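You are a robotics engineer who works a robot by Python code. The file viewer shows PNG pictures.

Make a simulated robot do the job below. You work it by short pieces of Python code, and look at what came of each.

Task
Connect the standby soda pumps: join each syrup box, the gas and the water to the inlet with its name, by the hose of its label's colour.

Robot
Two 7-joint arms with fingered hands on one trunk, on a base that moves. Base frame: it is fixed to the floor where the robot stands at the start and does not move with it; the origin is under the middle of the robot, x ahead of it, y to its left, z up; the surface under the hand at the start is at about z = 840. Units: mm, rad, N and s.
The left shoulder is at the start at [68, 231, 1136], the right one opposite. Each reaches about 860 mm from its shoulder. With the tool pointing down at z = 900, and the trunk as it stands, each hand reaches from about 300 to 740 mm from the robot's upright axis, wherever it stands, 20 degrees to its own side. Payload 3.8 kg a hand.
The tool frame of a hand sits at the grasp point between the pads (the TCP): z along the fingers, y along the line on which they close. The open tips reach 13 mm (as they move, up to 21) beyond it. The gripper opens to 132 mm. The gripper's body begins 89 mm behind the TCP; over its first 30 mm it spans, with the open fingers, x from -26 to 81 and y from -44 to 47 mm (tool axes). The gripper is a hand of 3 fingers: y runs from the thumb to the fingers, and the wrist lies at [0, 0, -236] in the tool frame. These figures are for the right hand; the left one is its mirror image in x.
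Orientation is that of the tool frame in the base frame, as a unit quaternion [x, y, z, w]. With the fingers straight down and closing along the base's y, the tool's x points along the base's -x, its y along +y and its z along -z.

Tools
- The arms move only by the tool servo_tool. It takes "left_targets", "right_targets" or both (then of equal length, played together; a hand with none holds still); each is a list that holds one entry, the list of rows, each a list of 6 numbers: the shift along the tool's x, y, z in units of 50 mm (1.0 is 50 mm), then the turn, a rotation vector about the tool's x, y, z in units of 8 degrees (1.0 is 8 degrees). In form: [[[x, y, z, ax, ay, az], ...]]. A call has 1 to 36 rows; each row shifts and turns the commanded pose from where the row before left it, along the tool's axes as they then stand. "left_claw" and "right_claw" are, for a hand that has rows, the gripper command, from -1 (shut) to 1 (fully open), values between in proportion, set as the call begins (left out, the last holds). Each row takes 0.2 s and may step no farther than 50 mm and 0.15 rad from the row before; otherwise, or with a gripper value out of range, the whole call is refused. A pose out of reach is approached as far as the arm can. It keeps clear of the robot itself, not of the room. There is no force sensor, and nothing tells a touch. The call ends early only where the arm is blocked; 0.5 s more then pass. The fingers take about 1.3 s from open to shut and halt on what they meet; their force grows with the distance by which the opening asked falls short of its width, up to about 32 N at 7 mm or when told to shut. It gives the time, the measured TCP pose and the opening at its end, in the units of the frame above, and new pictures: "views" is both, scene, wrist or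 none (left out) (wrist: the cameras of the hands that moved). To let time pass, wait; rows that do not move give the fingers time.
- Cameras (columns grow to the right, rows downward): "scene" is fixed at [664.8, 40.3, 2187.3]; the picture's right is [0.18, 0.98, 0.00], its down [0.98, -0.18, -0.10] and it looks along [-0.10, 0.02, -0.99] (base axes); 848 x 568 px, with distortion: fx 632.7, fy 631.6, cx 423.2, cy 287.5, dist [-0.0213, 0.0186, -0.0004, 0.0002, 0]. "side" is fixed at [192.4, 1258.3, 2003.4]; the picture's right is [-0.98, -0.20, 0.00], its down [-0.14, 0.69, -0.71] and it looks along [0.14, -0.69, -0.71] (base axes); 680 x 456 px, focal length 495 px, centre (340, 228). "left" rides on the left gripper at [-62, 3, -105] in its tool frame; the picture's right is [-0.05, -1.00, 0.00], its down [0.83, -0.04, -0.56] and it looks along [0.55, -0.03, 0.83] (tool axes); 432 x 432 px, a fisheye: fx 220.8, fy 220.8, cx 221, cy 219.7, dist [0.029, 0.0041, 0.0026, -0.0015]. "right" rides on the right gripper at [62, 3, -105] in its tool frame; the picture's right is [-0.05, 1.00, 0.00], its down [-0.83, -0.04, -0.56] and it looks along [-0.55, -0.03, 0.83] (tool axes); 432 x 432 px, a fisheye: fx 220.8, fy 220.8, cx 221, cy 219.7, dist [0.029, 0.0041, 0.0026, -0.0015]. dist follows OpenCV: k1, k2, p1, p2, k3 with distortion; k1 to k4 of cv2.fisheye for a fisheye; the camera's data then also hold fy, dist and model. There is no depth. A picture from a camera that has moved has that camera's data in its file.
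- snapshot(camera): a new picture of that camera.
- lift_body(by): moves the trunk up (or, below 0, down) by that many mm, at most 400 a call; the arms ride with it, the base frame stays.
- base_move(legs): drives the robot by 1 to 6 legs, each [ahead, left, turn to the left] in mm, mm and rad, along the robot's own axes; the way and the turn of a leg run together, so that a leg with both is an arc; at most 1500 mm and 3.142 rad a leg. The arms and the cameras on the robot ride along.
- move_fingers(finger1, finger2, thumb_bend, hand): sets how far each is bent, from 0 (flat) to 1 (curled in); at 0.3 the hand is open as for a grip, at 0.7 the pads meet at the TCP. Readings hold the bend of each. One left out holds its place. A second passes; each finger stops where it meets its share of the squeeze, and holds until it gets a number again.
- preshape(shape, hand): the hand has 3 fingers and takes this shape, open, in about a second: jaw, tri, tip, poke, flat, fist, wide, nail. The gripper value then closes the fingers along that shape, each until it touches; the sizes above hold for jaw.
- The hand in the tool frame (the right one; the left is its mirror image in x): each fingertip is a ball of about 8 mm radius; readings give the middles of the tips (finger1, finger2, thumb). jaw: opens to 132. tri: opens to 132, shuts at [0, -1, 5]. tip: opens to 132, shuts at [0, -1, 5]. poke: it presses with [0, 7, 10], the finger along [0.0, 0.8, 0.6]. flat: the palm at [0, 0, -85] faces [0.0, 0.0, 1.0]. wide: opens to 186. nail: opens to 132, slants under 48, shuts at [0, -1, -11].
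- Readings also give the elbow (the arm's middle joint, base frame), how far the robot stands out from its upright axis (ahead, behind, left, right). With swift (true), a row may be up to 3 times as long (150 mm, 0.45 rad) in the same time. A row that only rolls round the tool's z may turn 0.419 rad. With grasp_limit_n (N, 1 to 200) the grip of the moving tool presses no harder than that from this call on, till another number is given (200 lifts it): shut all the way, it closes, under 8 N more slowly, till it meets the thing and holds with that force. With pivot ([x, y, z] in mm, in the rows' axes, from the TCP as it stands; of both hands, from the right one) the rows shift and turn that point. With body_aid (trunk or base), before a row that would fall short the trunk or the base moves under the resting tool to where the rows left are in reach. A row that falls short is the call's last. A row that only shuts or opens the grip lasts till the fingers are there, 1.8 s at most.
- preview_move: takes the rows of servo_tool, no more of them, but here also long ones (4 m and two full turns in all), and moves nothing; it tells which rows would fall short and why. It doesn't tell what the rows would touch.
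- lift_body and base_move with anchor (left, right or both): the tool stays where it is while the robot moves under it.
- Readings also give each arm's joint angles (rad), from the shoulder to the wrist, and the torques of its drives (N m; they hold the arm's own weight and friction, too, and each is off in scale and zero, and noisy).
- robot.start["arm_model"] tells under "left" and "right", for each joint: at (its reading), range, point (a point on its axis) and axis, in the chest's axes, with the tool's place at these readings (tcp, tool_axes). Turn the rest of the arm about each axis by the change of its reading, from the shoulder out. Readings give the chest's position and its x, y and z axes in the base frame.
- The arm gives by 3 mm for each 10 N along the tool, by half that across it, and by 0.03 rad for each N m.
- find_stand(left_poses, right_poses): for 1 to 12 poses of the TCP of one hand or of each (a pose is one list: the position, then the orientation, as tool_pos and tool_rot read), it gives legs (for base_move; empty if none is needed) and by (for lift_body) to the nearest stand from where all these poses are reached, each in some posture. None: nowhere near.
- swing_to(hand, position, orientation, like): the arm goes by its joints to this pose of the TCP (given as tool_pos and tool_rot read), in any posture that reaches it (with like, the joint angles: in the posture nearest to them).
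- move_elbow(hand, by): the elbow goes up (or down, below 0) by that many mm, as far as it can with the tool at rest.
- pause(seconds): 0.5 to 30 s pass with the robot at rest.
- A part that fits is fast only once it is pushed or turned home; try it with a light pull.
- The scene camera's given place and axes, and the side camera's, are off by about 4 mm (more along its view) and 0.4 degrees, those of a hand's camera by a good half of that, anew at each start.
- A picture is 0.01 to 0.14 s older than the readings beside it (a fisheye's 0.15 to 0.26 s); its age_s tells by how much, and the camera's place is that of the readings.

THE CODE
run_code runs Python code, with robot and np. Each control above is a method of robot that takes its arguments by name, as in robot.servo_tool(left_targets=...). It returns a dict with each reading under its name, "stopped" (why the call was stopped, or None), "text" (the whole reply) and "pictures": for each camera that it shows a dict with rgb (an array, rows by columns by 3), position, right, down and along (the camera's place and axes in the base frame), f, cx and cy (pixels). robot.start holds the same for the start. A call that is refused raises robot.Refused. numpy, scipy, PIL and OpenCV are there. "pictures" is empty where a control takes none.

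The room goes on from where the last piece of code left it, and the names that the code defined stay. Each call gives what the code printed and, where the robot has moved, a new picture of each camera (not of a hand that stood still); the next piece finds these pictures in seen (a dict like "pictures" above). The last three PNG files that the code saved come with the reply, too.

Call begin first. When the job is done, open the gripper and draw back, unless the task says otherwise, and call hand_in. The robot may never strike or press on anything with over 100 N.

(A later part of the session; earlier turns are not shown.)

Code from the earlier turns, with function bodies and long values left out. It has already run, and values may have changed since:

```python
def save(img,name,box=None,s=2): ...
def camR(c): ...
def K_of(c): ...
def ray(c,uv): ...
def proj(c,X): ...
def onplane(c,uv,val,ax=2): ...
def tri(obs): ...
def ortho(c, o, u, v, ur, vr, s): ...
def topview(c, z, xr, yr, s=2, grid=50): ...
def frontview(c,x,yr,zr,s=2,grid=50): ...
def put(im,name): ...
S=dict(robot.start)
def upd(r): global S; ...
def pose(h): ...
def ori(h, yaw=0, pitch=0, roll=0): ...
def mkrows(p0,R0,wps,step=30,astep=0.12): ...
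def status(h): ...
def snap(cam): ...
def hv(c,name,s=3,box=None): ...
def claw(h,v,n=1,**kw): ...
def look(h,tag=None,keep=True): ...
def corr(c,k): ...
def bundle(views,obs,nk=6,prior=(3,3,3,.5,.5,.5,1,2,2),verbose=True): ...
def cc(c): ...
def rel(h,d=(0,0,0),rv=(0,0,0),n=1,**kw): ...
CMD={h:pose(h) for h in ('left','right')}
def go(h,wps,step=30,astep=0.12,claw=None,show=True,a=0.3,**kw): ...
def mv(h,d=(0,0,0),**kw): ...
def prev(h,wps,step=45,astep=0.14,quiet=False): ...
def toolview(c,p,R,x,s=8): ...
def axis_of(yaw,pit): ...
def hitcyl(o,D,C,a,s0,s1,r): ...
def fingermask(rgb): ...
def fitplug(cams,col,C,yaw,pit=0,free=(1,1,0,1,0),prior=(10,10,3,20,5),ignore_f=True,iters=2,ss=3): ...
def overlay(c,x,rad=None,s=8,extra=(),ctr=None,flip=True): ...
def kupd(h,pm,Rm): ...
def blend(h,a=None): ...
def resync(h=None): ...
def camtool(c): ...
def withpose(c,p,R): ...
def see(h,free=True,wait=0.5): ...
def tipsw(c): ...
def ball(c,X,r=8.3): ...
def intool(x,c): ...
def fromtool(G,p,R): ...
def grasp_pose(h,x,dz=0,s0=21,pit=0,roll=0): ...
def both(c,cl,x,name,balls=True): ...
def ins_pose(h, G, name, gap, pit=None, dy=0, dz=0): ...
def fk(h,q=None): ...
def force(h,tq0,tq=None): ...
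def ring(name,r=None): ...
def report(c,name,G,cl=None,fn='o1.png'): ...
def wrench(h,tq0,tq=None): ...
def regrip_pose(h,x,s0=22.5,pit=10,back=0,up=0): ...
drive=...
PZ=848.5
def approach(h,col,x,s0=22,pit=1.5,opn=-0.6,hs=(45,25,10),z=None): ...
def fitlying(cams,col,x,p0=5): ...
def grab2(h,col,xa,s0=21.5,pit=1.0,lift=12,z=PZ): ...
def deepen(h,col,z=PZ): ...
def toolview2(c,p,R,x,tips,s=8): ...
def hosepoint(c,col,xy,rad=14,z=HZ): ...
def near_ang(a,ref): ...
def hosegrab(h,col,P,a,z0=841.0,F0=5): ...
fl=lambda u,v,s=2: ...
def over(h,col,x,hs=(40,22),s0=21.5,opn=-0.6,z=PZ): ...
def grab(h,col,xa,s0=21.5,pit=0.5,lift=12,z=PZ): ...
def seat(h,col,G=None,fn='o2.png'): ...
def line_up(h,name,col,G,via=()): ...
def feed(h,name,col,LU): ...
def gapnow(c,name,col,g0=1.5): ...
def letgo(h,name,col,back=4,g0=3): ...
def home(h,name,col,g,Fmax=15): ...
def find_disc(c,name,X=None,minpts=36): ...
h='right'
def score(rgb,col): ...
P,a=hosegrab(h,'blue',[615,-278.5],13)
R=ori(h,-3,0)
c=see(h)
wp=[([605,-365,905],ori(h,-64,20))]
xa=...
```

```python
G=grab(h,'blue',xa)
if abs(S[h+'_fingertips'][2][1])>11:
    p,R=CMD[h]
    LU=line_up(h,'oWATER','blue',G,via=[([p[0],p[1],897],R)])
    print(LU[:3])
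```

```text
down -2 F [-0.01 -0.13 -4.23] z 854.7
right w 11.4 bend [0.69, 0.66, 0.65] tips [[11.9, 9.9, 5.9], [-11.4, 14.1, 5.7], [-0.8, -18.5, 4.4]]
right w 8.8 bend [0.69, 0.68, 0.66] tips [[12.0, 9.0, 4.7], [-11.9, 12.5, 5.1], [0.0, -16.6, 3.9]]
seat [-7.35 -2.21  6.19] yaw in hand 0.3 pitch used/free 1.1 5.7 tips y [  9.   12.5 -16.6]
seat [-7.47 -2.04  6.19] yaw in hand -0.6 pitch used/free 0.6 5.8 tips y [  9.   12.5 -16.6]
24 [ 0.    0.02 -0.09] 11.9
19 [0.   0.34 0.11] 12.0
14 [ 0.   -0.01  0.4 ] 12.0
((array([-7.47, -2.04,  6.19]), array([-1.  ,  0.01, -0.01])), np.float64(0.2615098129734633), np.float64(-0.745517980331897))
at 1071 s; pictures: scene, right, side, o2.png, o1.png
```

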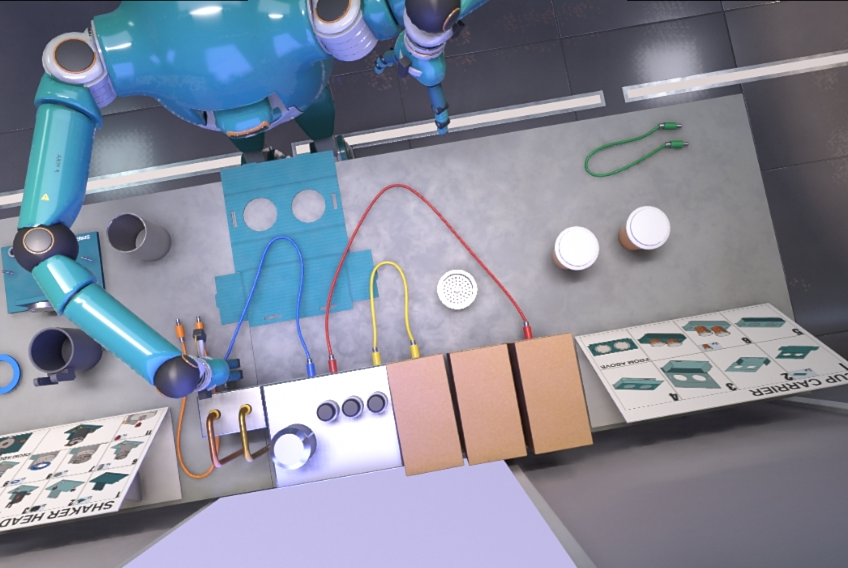

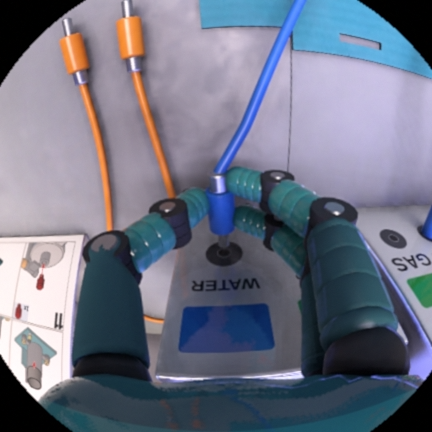

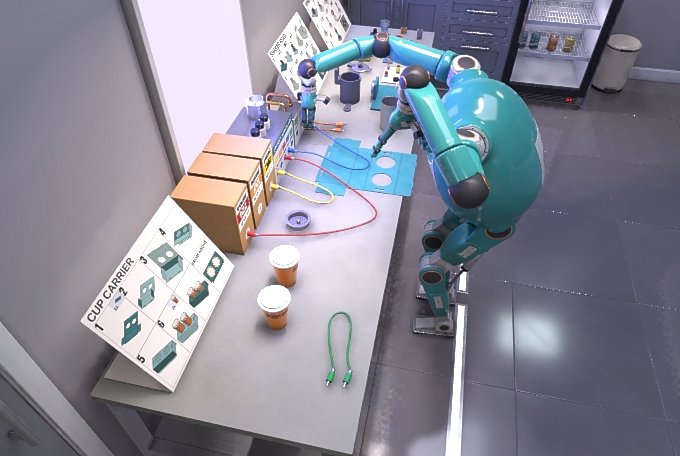

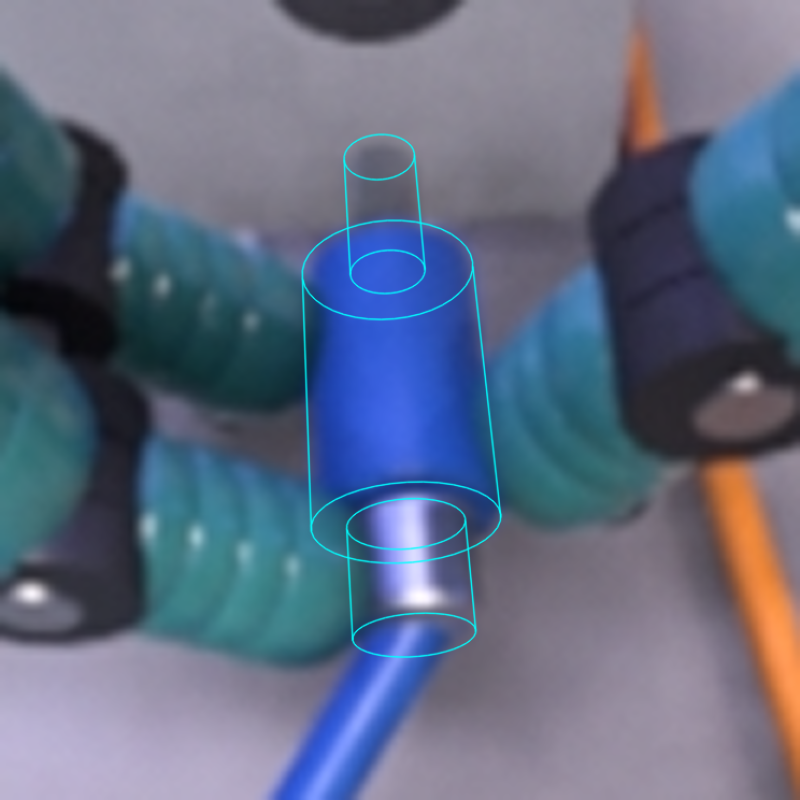

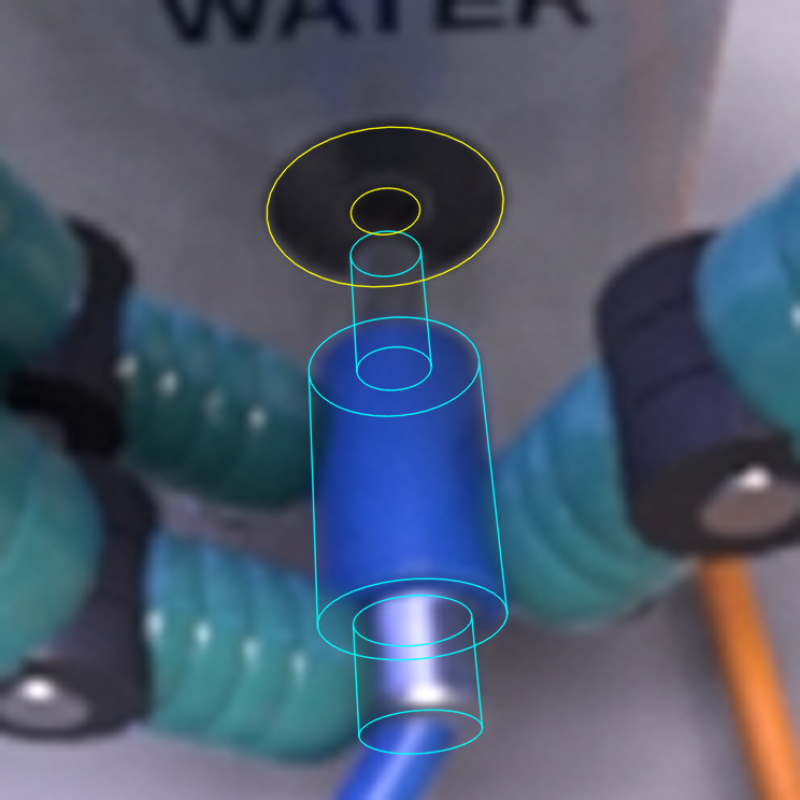

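```python
LU=(LU[0],LU[1],LU[2]+0.9,LU[3])
r=feed(h,'oWATER','blue',LU)
print(r)
if r: g=letgo(h,'oWATER','blue',g0=4)
```

```text
2 F [-0.2   0.55 -0.78] dev [-0.26  0.75  0.06]
0 F [-0.09  0.08 -0.82] dev [-0.12  1.9  -0.32]
-2 F [0.85 0.34 0.1 ] dev [ 0.75  0.96 -0.99]
-4 F [ 2.36 -0.08 -1.18] dev [ 0.42  0.02 -0.37]
-6 F [ 4.4  -0.09  0.35] dev [-0.75  0.46 -0.91]
-8 F [ 3.28  0.01 -0.14] dev [-0.33  0.76 -0.36]
-10 F [ 5.84  0.13 -0.26] dev [-1.99  1.32 -0.13]
-12 F [ 9.49 -0.43 -0.01] dev [-3.43  0.77  0.08]
-14 F [11.21 -1.19 -0.59] dev [-3.08  0.97  0.07]
(-14, 4.5, array([11.21, -1.19, -0.59]))
right w 23.7 bend [0.62, 0.63, 0.63] tips [[11.9, 20.9, 5.2], [-12.4, 20.4, 4.7], [0.6, -21.7, 4.1]]
gap (5.6, True) [ 654.22 -375.76  890.85   -1.43    0.  ] [ 0.   -0.42 -0.15]
at 1085 s; pictures: scene, right, side, o1.png
```

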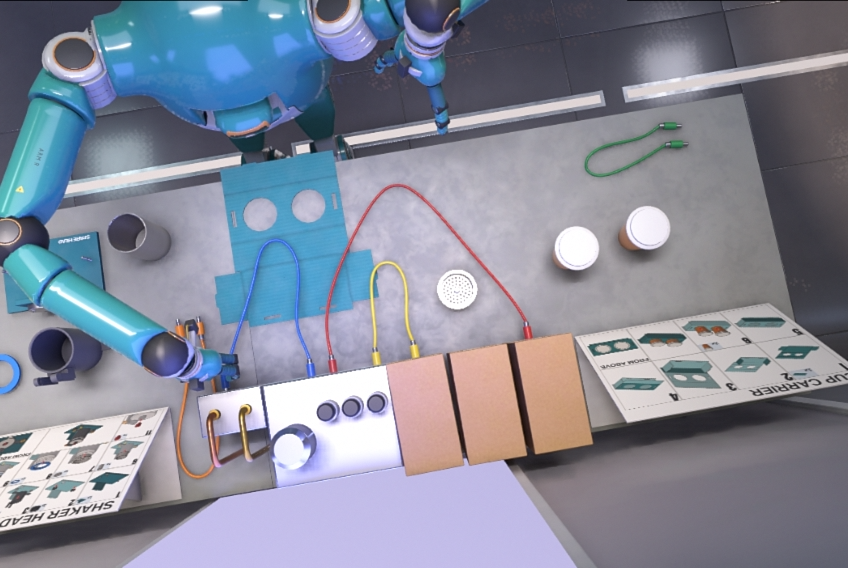

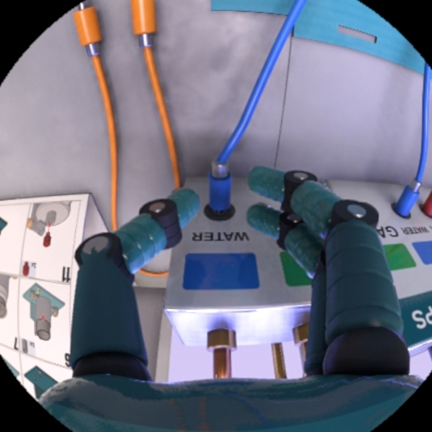

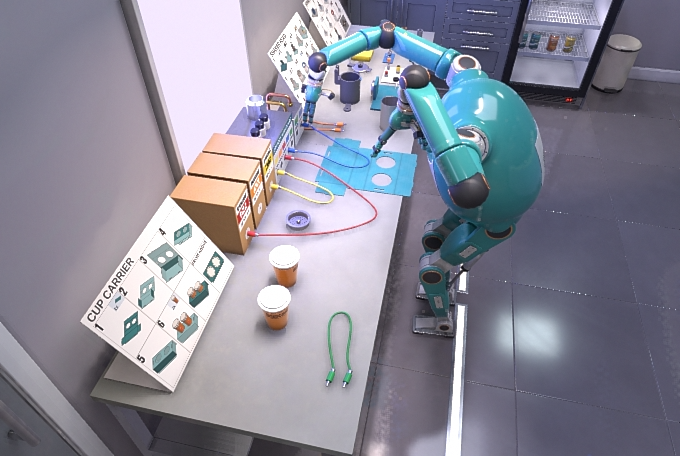

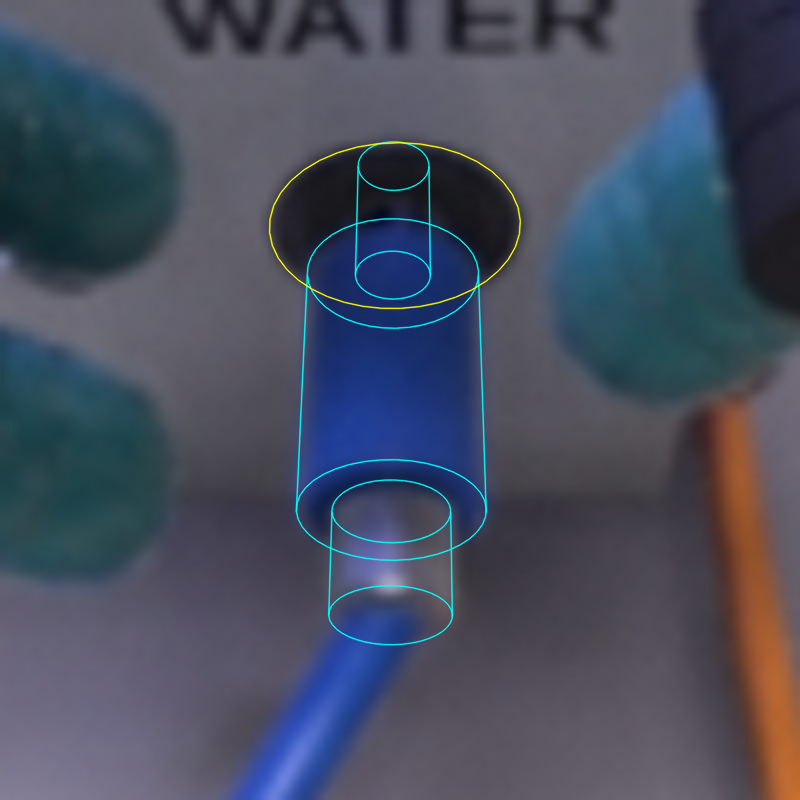

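```python
g=home(h,'oWATER','blue',g,Fmax=16)
```

```text
right w 9.3 bend [0.67, 0.66, 0.68] tips [[12.3, 12.6, 4.7], [-11.9, 14.8, 4.8], [-0.2, -12.5, 3.8]]
right w 9.3 bend [0.67, 0.67, 0.68] tips [[12.3, 12.6, 4.7], [-11.9, 14.8, 4.8], [-0.2, -11.9, 4.0]]
closed [-0.22  1.23 -0.41] (6.4, True)
2 [1.82 1.14 0.07] [ 1.04 -0.21  0.62] (6.1, True) -7.5
4 [ 6.12  0.44 -1.24] [ 0.97 -0.21 -0.02] (6.5, True) -7.2
6 [8.5  0.17 0.24] [ 1.93  0.19 -0.34] (6.0, True) -6.8
8 [11.13 -0.22  0.06] [ 3.1  -0.09 -0.75] (4.9, True) -6.7
10 [ 9.39 -0.17 -0.73] [ 5.8  -0.43  0.27] (1.4, False) -7.4
12 [ 9.79  0.11 -0.97] [ 7.85  0.05 -0.82] (0.0, False) -6.9
14 [14.68 -0.42 -0.98] [ 7.43 -0.11 -0.56] (0.6, False) -6.8
16 [18.63  0.03 -0.15] [ 8.97 -0.13 -0.14] (-1.0, False) -6.8
pull 4.0 [-3.91  2.29 -1.16] [ 6.44 -0.62  1.15] (-1.0, False)
again [16.51  0.87  0.34] (-0.1, False)
right w 25.4 bend [0.63, 0.63, 0.62] tips [[12.1, 20.2, 5.7], [-12.5, 20.1, 5.5], [-0.1, -21.1, 4.4]]
gap (-0.0, False) [ 659.88 -375.81  891.     -1.61    0.  ] [0. 0. 0.]
at 1109 s; pictures: scene, right, side, o1.png
```

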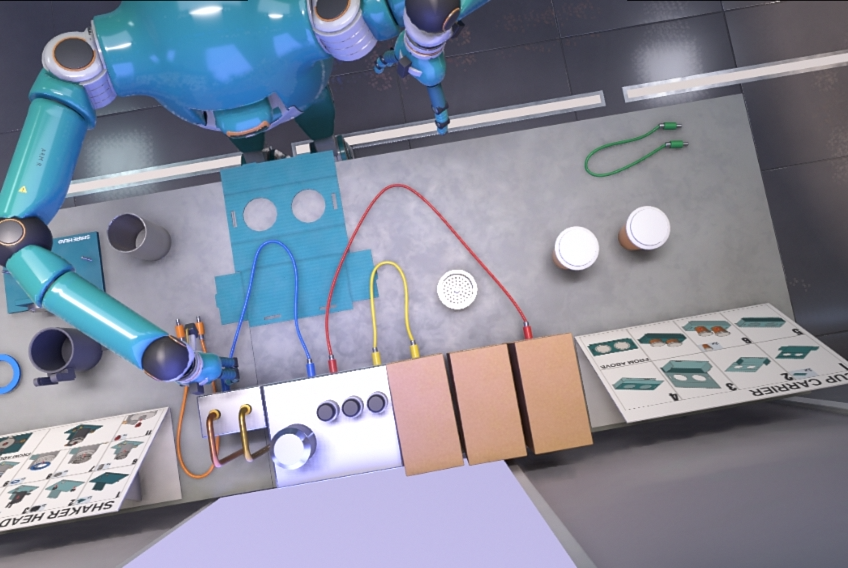

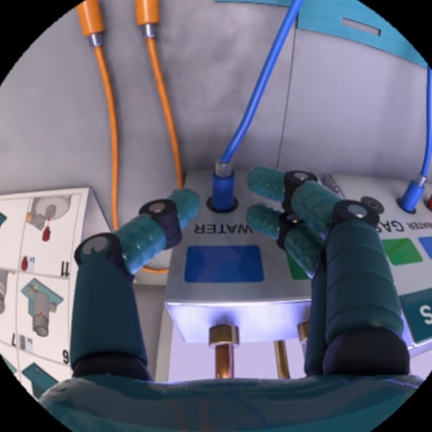

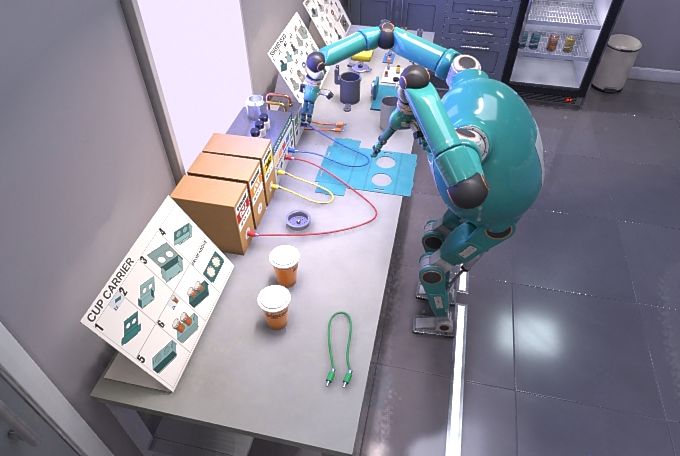

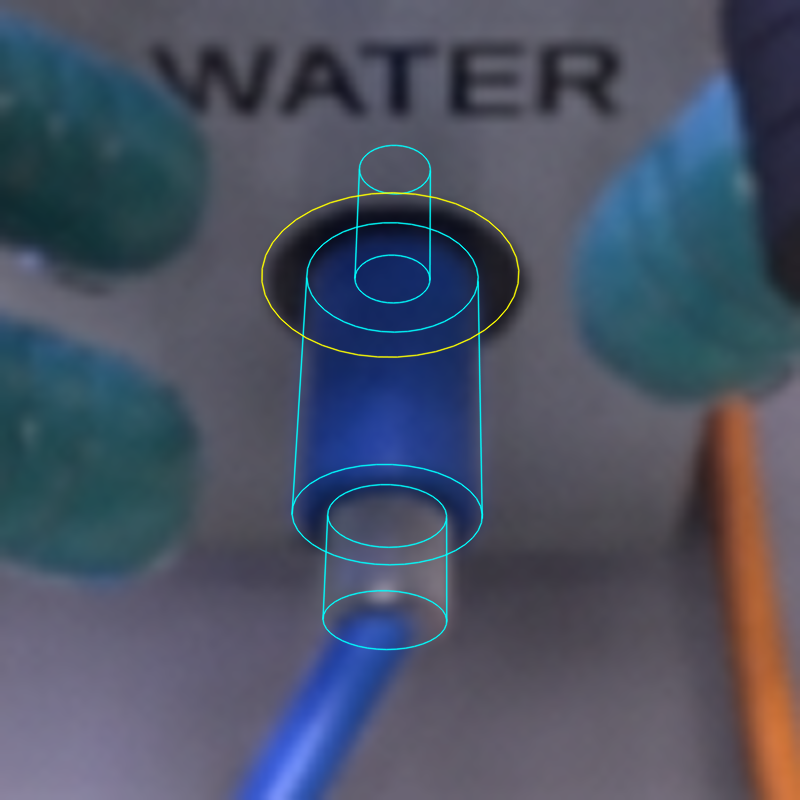

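```python
p,R=CMD[h]
go(h,[(p+[-30,0,15],R),([565,-450,935],ori(h,0,0))],step=15)
upd(robot.preshape(shape='nail',hand=h)); claw(h,-0.7,n=4)
c=see(h)
cs=snap('scene')
put(topview(cs,845,(200,900),(-700,-150),s=1.6,grid=50),'o1.png')
put(topview(c,845,(480,700),(-560,-340),s=4,grid=20),'o2.png')
```

```text
right pos [ 563.8 -449.2  936.4] yaw/roll/pitch [0.23 0.11 0.11] w 25.3 q [ 2.06  1.14 -1.59  1.52  1.84 -1.44 -0.79] elbow [335.0, -640.0, 1203.4] t 1110.9
right w 19.1 bend [0.7, 0.7, 0.53] tips [[11.8, 18.0, -11.9], [-13.0, 17.2, -10.5], [0.7, -19.4, -11.9]]
at 1116 s; pictures: scene, right, side, o1.png, o2.png
```

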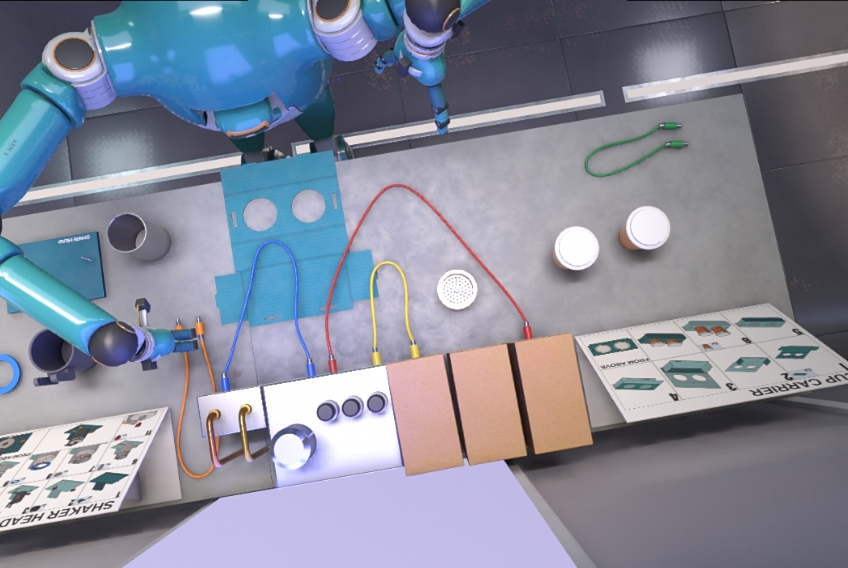

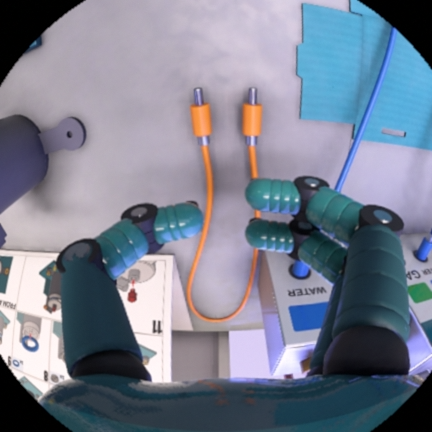

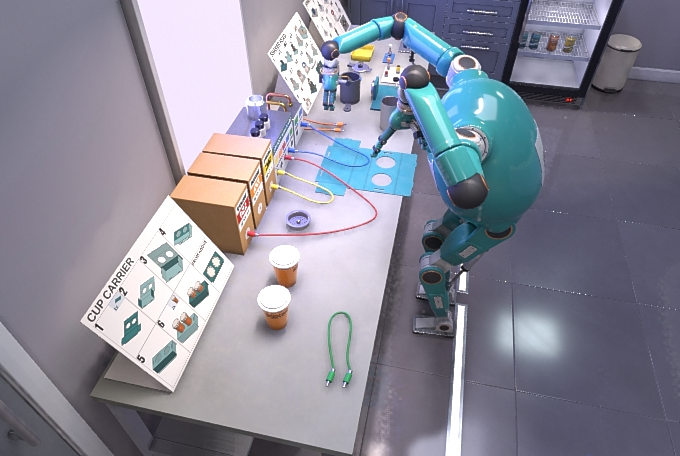

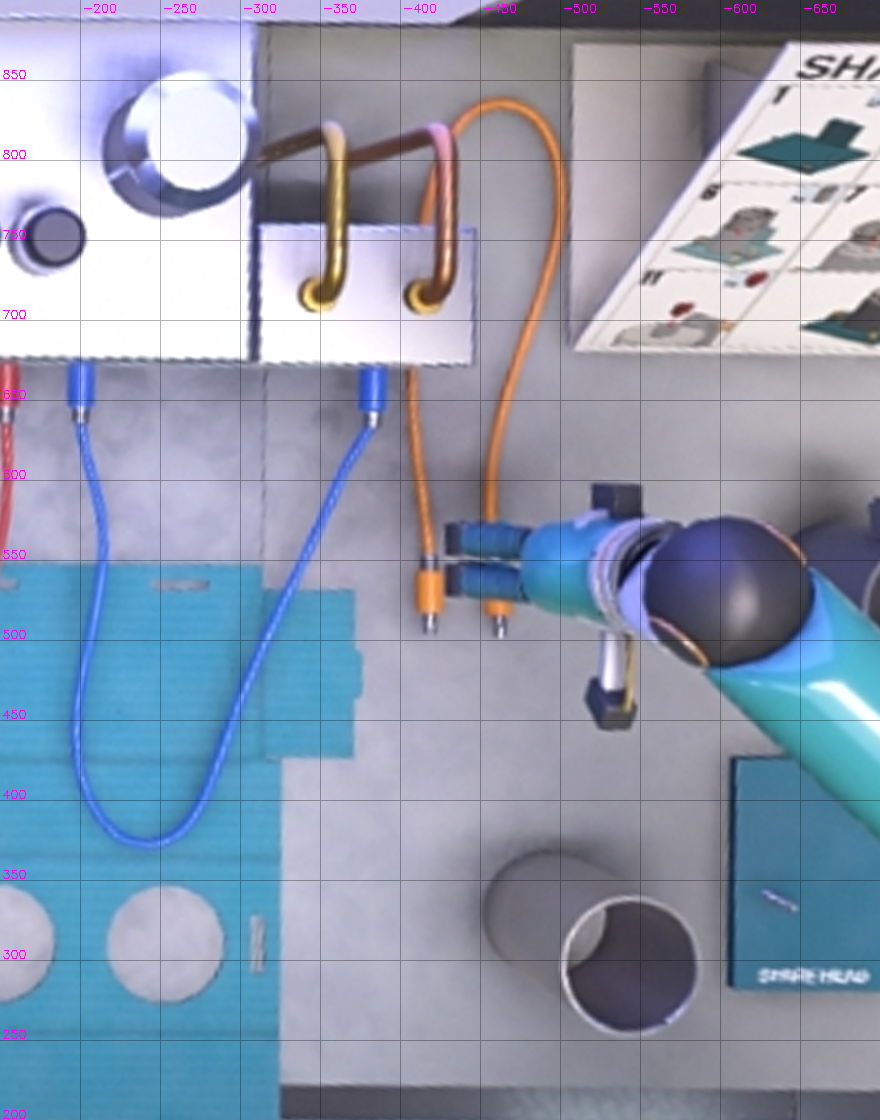

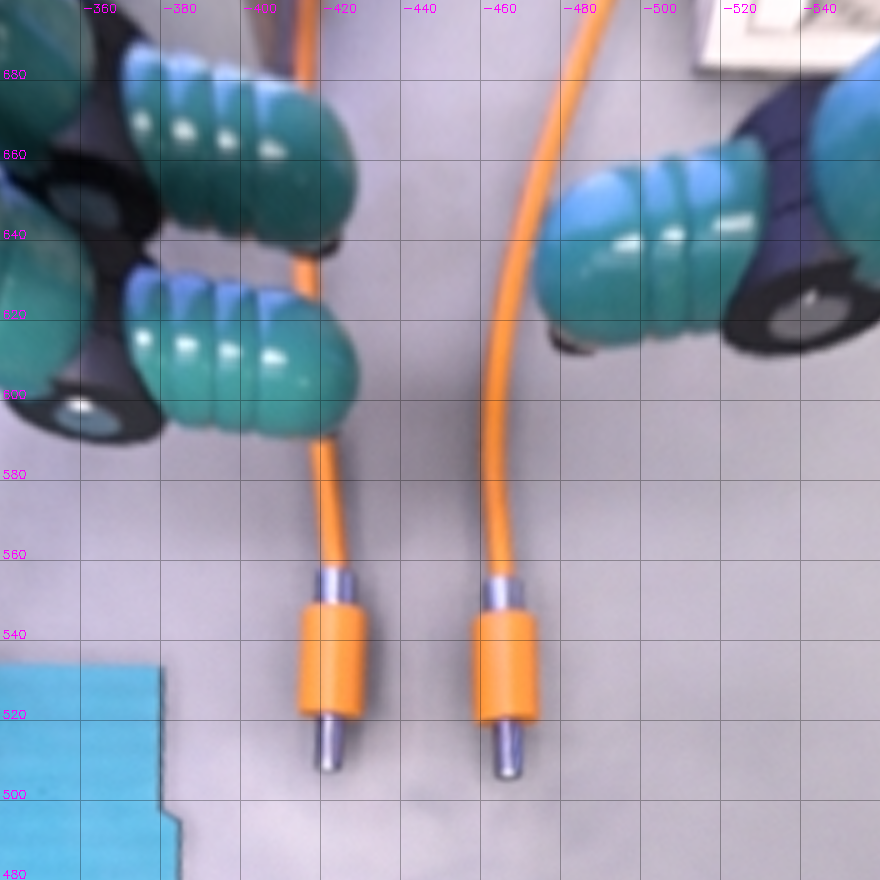

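```python
upd(robot.preshape(shape='jaw',hand=h)); claw(h,-0.64,n=4)
xo=fitlying([c],'orange',[534,-423,PZ,0,0]); print(xo)
xo[3]=0; xo[4]=0
go(h,[grasp_pose(h,np.r_[xo[:2],PZ,0,0],30,13,0)],step=15,show=False); c=see(h)
xo=fitplug([c],'orange',np.r_[xo[:2],PZ+1],180,5); print(xo)
put(overlay(c,xo,extra=[ball(c,t) for t in tipsw(c)],ctr=xo[:3]),'o1.png')
x=np.r_[xo[:2],PZ,xo[3]-180,0]
go(h,[grasp_pose(h,x,3,13,0)],step=5,show=False); c=see(h); tq=c['tq']
for dz in (0.5,-1,-2,-3,-4):
    go(h,[grasp_pose(h,x,dz,13,0)],step=3,a=0,show=False); c=see(h,free=False); F=force(h,tq)
    if F[2]<-3: break
print(dz,F)
claw(h,-1,n=5,grasp_limit_n=6)
mv(h,(0,0,12),step=4,a=0,show=False); claw(h,-1,n=2,grasp_limit_n=12)
c=see(h); save(c['rgb'][::-1,::-1][130:330,110:310].copy(),'o2.png',s=4)
```

```text
right w 24.6 bend [0.63, 0.63, 0.62] tips [[12.7, 20.2, 6.1], [-12.2, 19.9, 5.4], [1.1, -20.9, 3.7]]
[ 533.55 -423.72  848.96   -2.34   -2.11]
[ 533.18 -423.08  849.5   178.08    5.  ]
-1 [ 0.16 -0.48 -3.37]
right w 13.3 bend [0.67, 0.67, 0.65] tips [[11.5, 12.7, 4.8], [-11.9, 13.2, 5.0], [-0.6, -16.2, 4.2]]
right w 12.3 bend [0.67, 0.67, 0.66] tips [[11.5, 12.7, 4.8], [-11.9, 13.2, 5.0], [-0.3, -15.8, 3.9]]
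at 1129 s; pictures: scene, right, side, o1.png, o2.png
```

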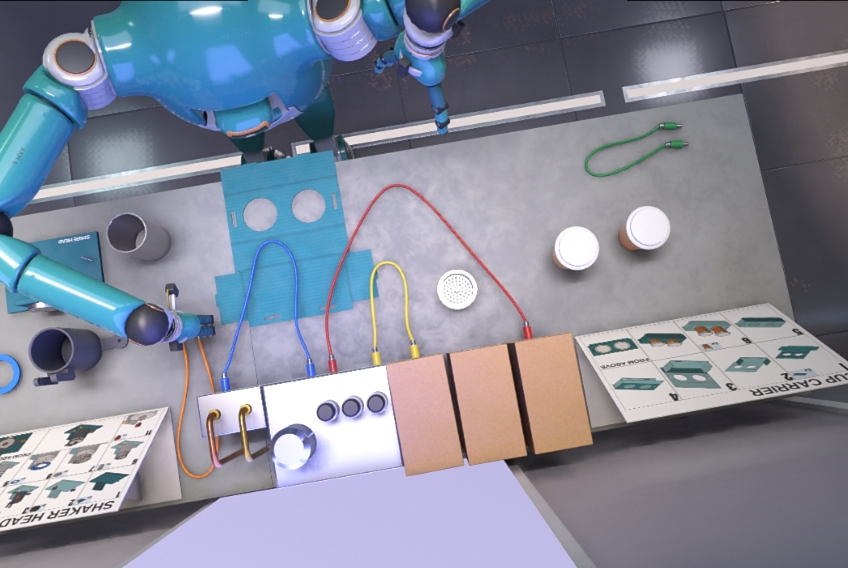

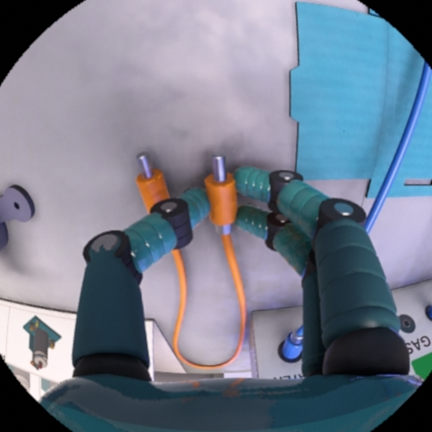

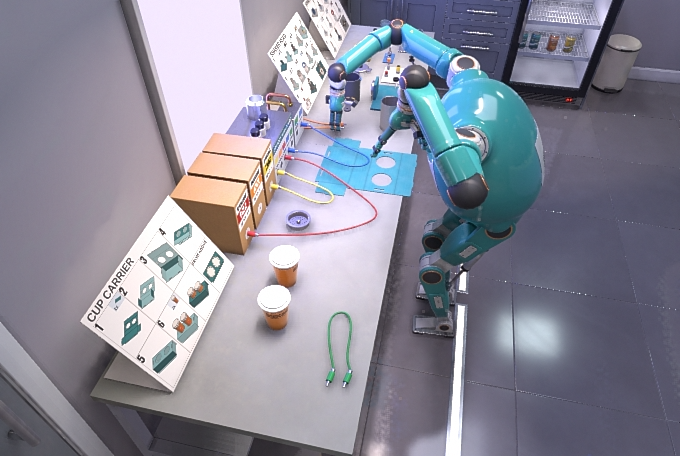

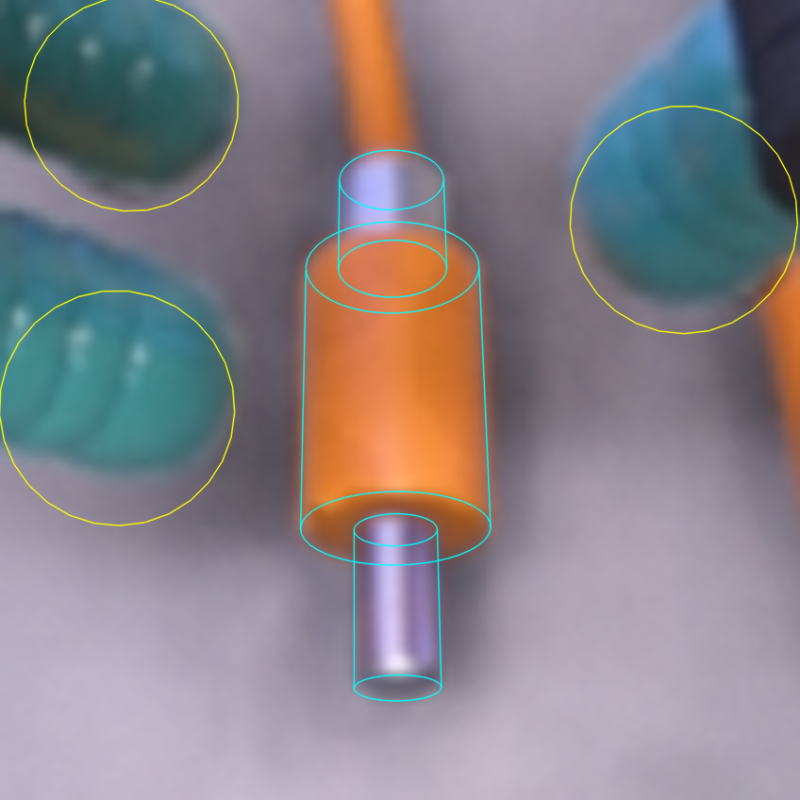

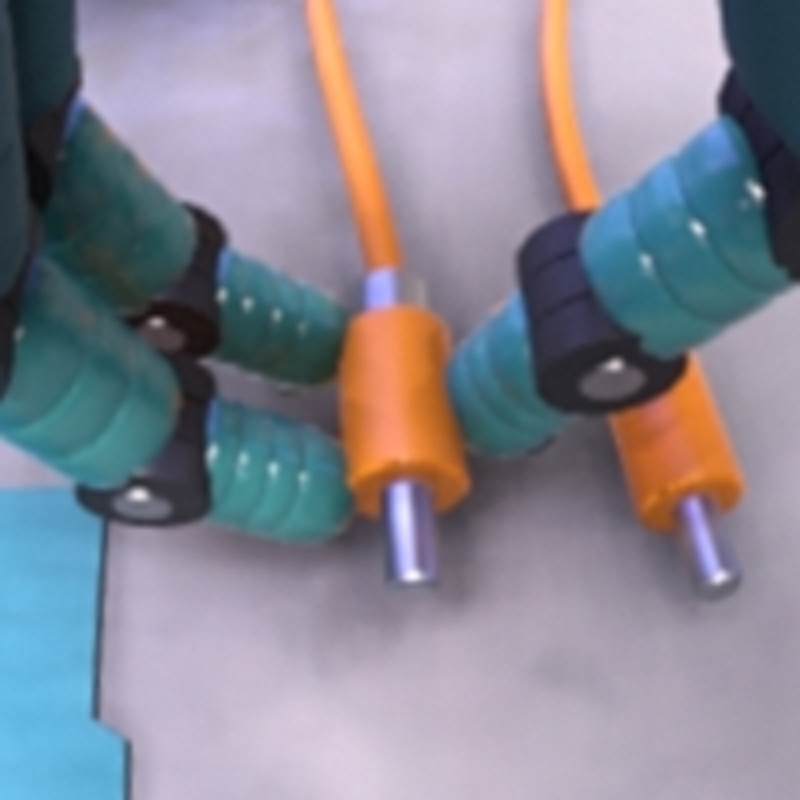

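```python
p,R=CMD[h]
wp=[([450,-405,868],ori(h,-5,0))]
if prev(h,wp): go(h,wp,step=6)
c=see(h); cs=snap('scene')
put(topview(cs,845,(200,900),(-700,-150),s=1.4,grid=50),'o1.png')
```

```text
2 rows: every row is in reach
right pos [ 449.1 -403.9  868.4] yaw/roll/pitch [-5.16  0.01  0.23] w 12.4 q [ 2.01  1.21 -1.68  2.03  1.68 -1.24 -0.27] elbow [323.1, -659.7, 1197.4] t 1132.1
at 1133 s; pictures: scene, right, side, o1.png
```

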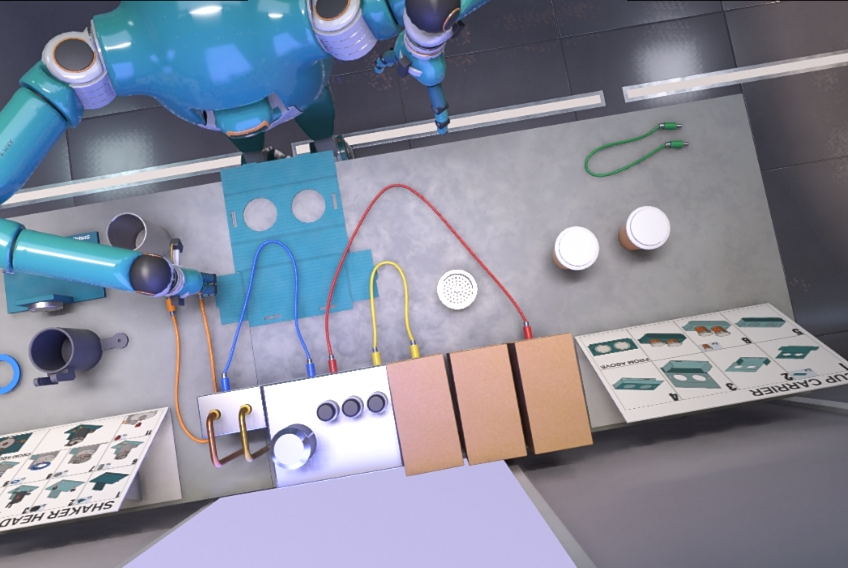

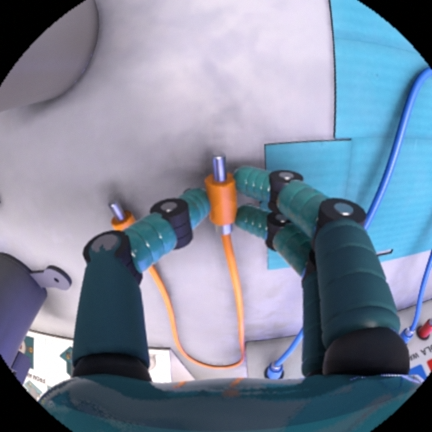

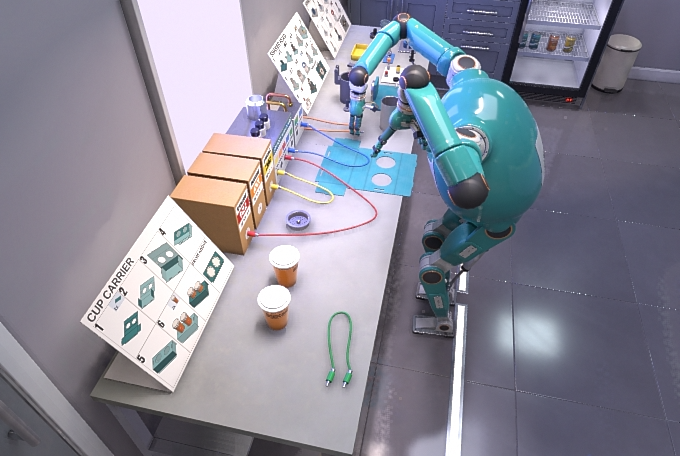

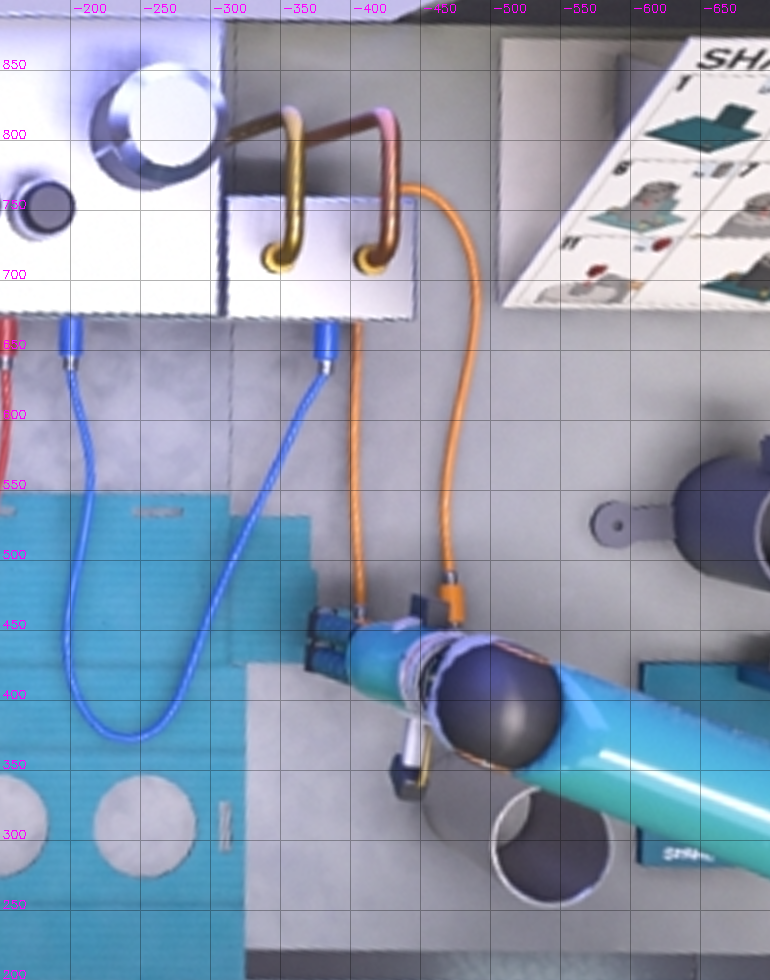

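```python
drive([[-110,40,0]],anchor='right')
wp=[([440,-350,870],ori(h,-12,0)),([400,-320,872],ori(h,-15,0))]
if prev(h,wp): go(h,wp,step=6)
c=see(h); cs=snap('scene')
put(topview(cs,845,(200,900),(-700,-150),s=1.4,grid=50),'o1.png')
```

```text
base [-108.7, -186.6, 0.0] chest [-80.3, -185.7, 1116.5]
4 rows: every row is in reach
right pos [ 402.2 -321.3  871.8] yaw/roll/pitch [-14.82  -0.08   0.24] w 12.4 q [ 2.02  1.   -1.66  1.74  1.75 -1.27 -0.19] elbow [249.0, -568.9, 1190.4] t 1140.3
at 1141 s; pictures: scene, right, left, side, o1.png
```

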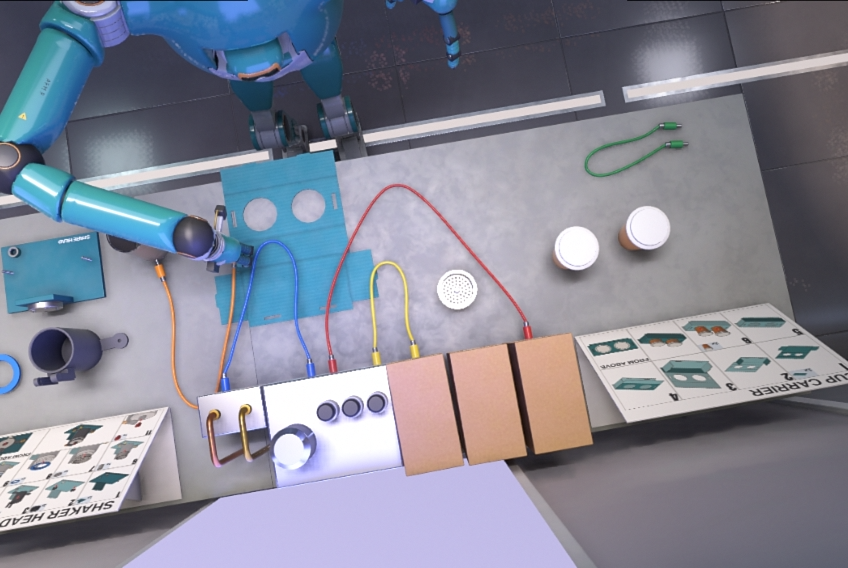

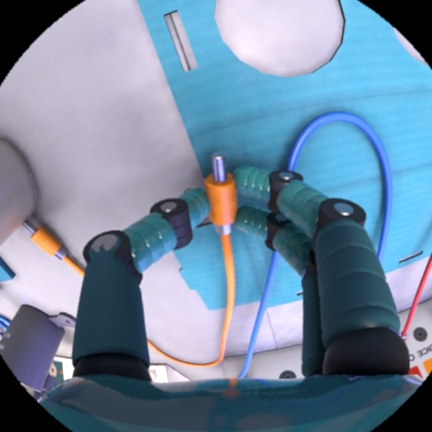

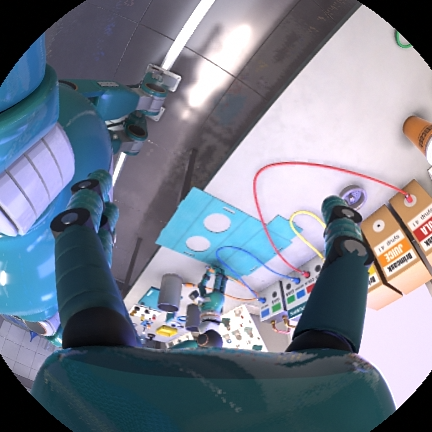

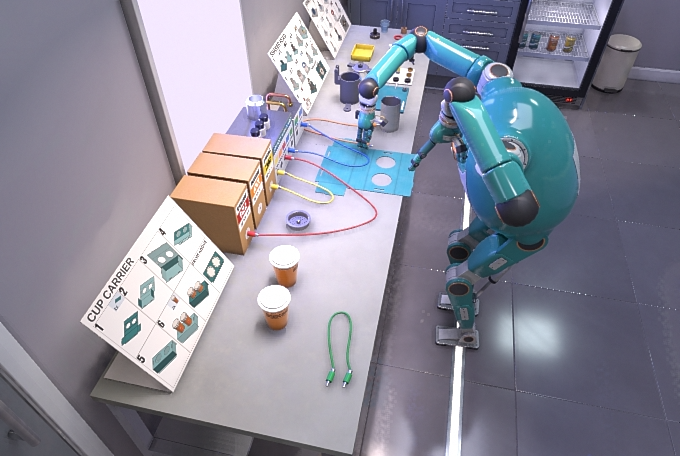

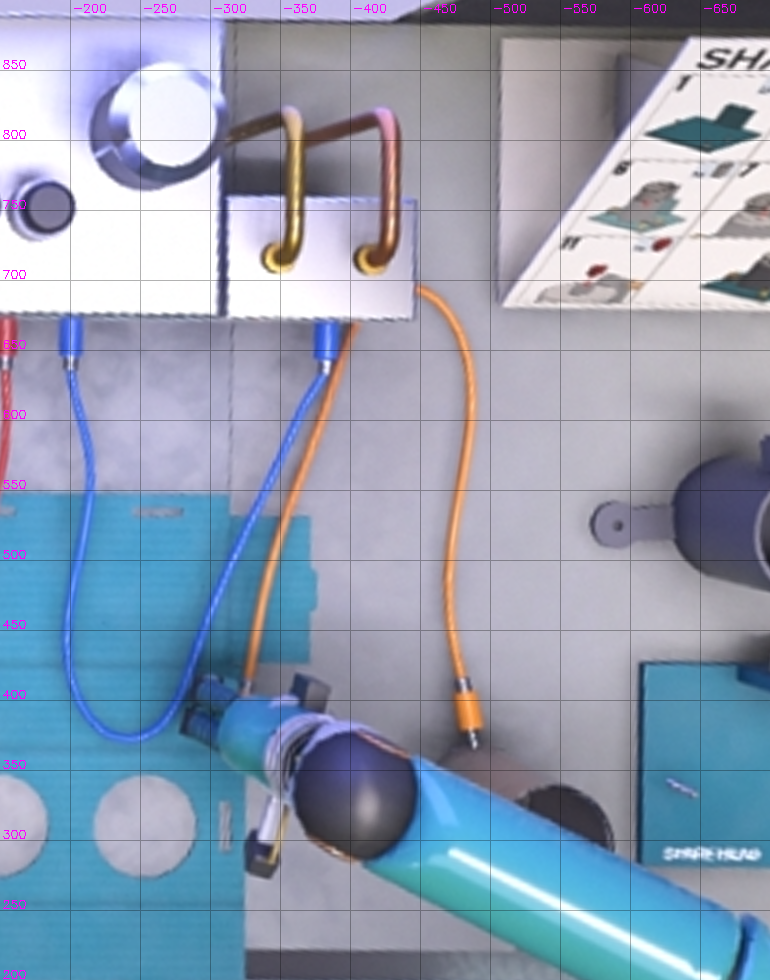

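```python
go(h,[([405,-342,868],ori(h,-12,0)),([405,-343,856],ori(h,-12,0))],step=5,show=False)
claw(h,-0.64,n=4); mv(h,(0,0,25),step=8,show=False); mv(h,(10,0,50),step=15,show=False)
upd(robot.preshape(shape='nail',hand=h)); claw(h,-0.7,n=4)
go(h,[([480,-400,960],ori(h,0,0))],step=20,show=False)
drive([[110,-50,0]])
go(h,[([605,-480,935],ori(h,0,0))],step=15)
c=see(h); cs=snap('scene')
put(topview(cs,845,(200,900),(-700,-150),s=1.4,grid=50),'o1.png')
put(topview(c,845,(500,740),(-580,-340),s=4,grid=20),'o2.png')
```

```text
right w 23.8 bend [0.64, 0.63, 0.63] tips [[12.0, 17.5, 4.8], [-12.1, 19.3, 4.1], [0.3, -20.9, 3.6]]
right w 20.5 bend [0.7, 0.7, 0.54] tips [[11.8, 18.4, -11.0], [-11.8, 17.6, -11.5], [0.0, -18.7, -11.8]]
base [2.0, -233.6, 0.0] chest [29.7, -235.4, 1116.7]
right pos [ 604.9 -480.9  935.9] yaw/roll/pitch [-0.11  0.23 -0.  ] w 20.5 q [ 2.03  1.08 -1.55  1.3   1.83 -1.49 -0.94] elbow [346.2, -638.4, 1187.0] t 1156.7
at 1157 s; pictures: scene, right, left, side, o1.png, o2.png
```

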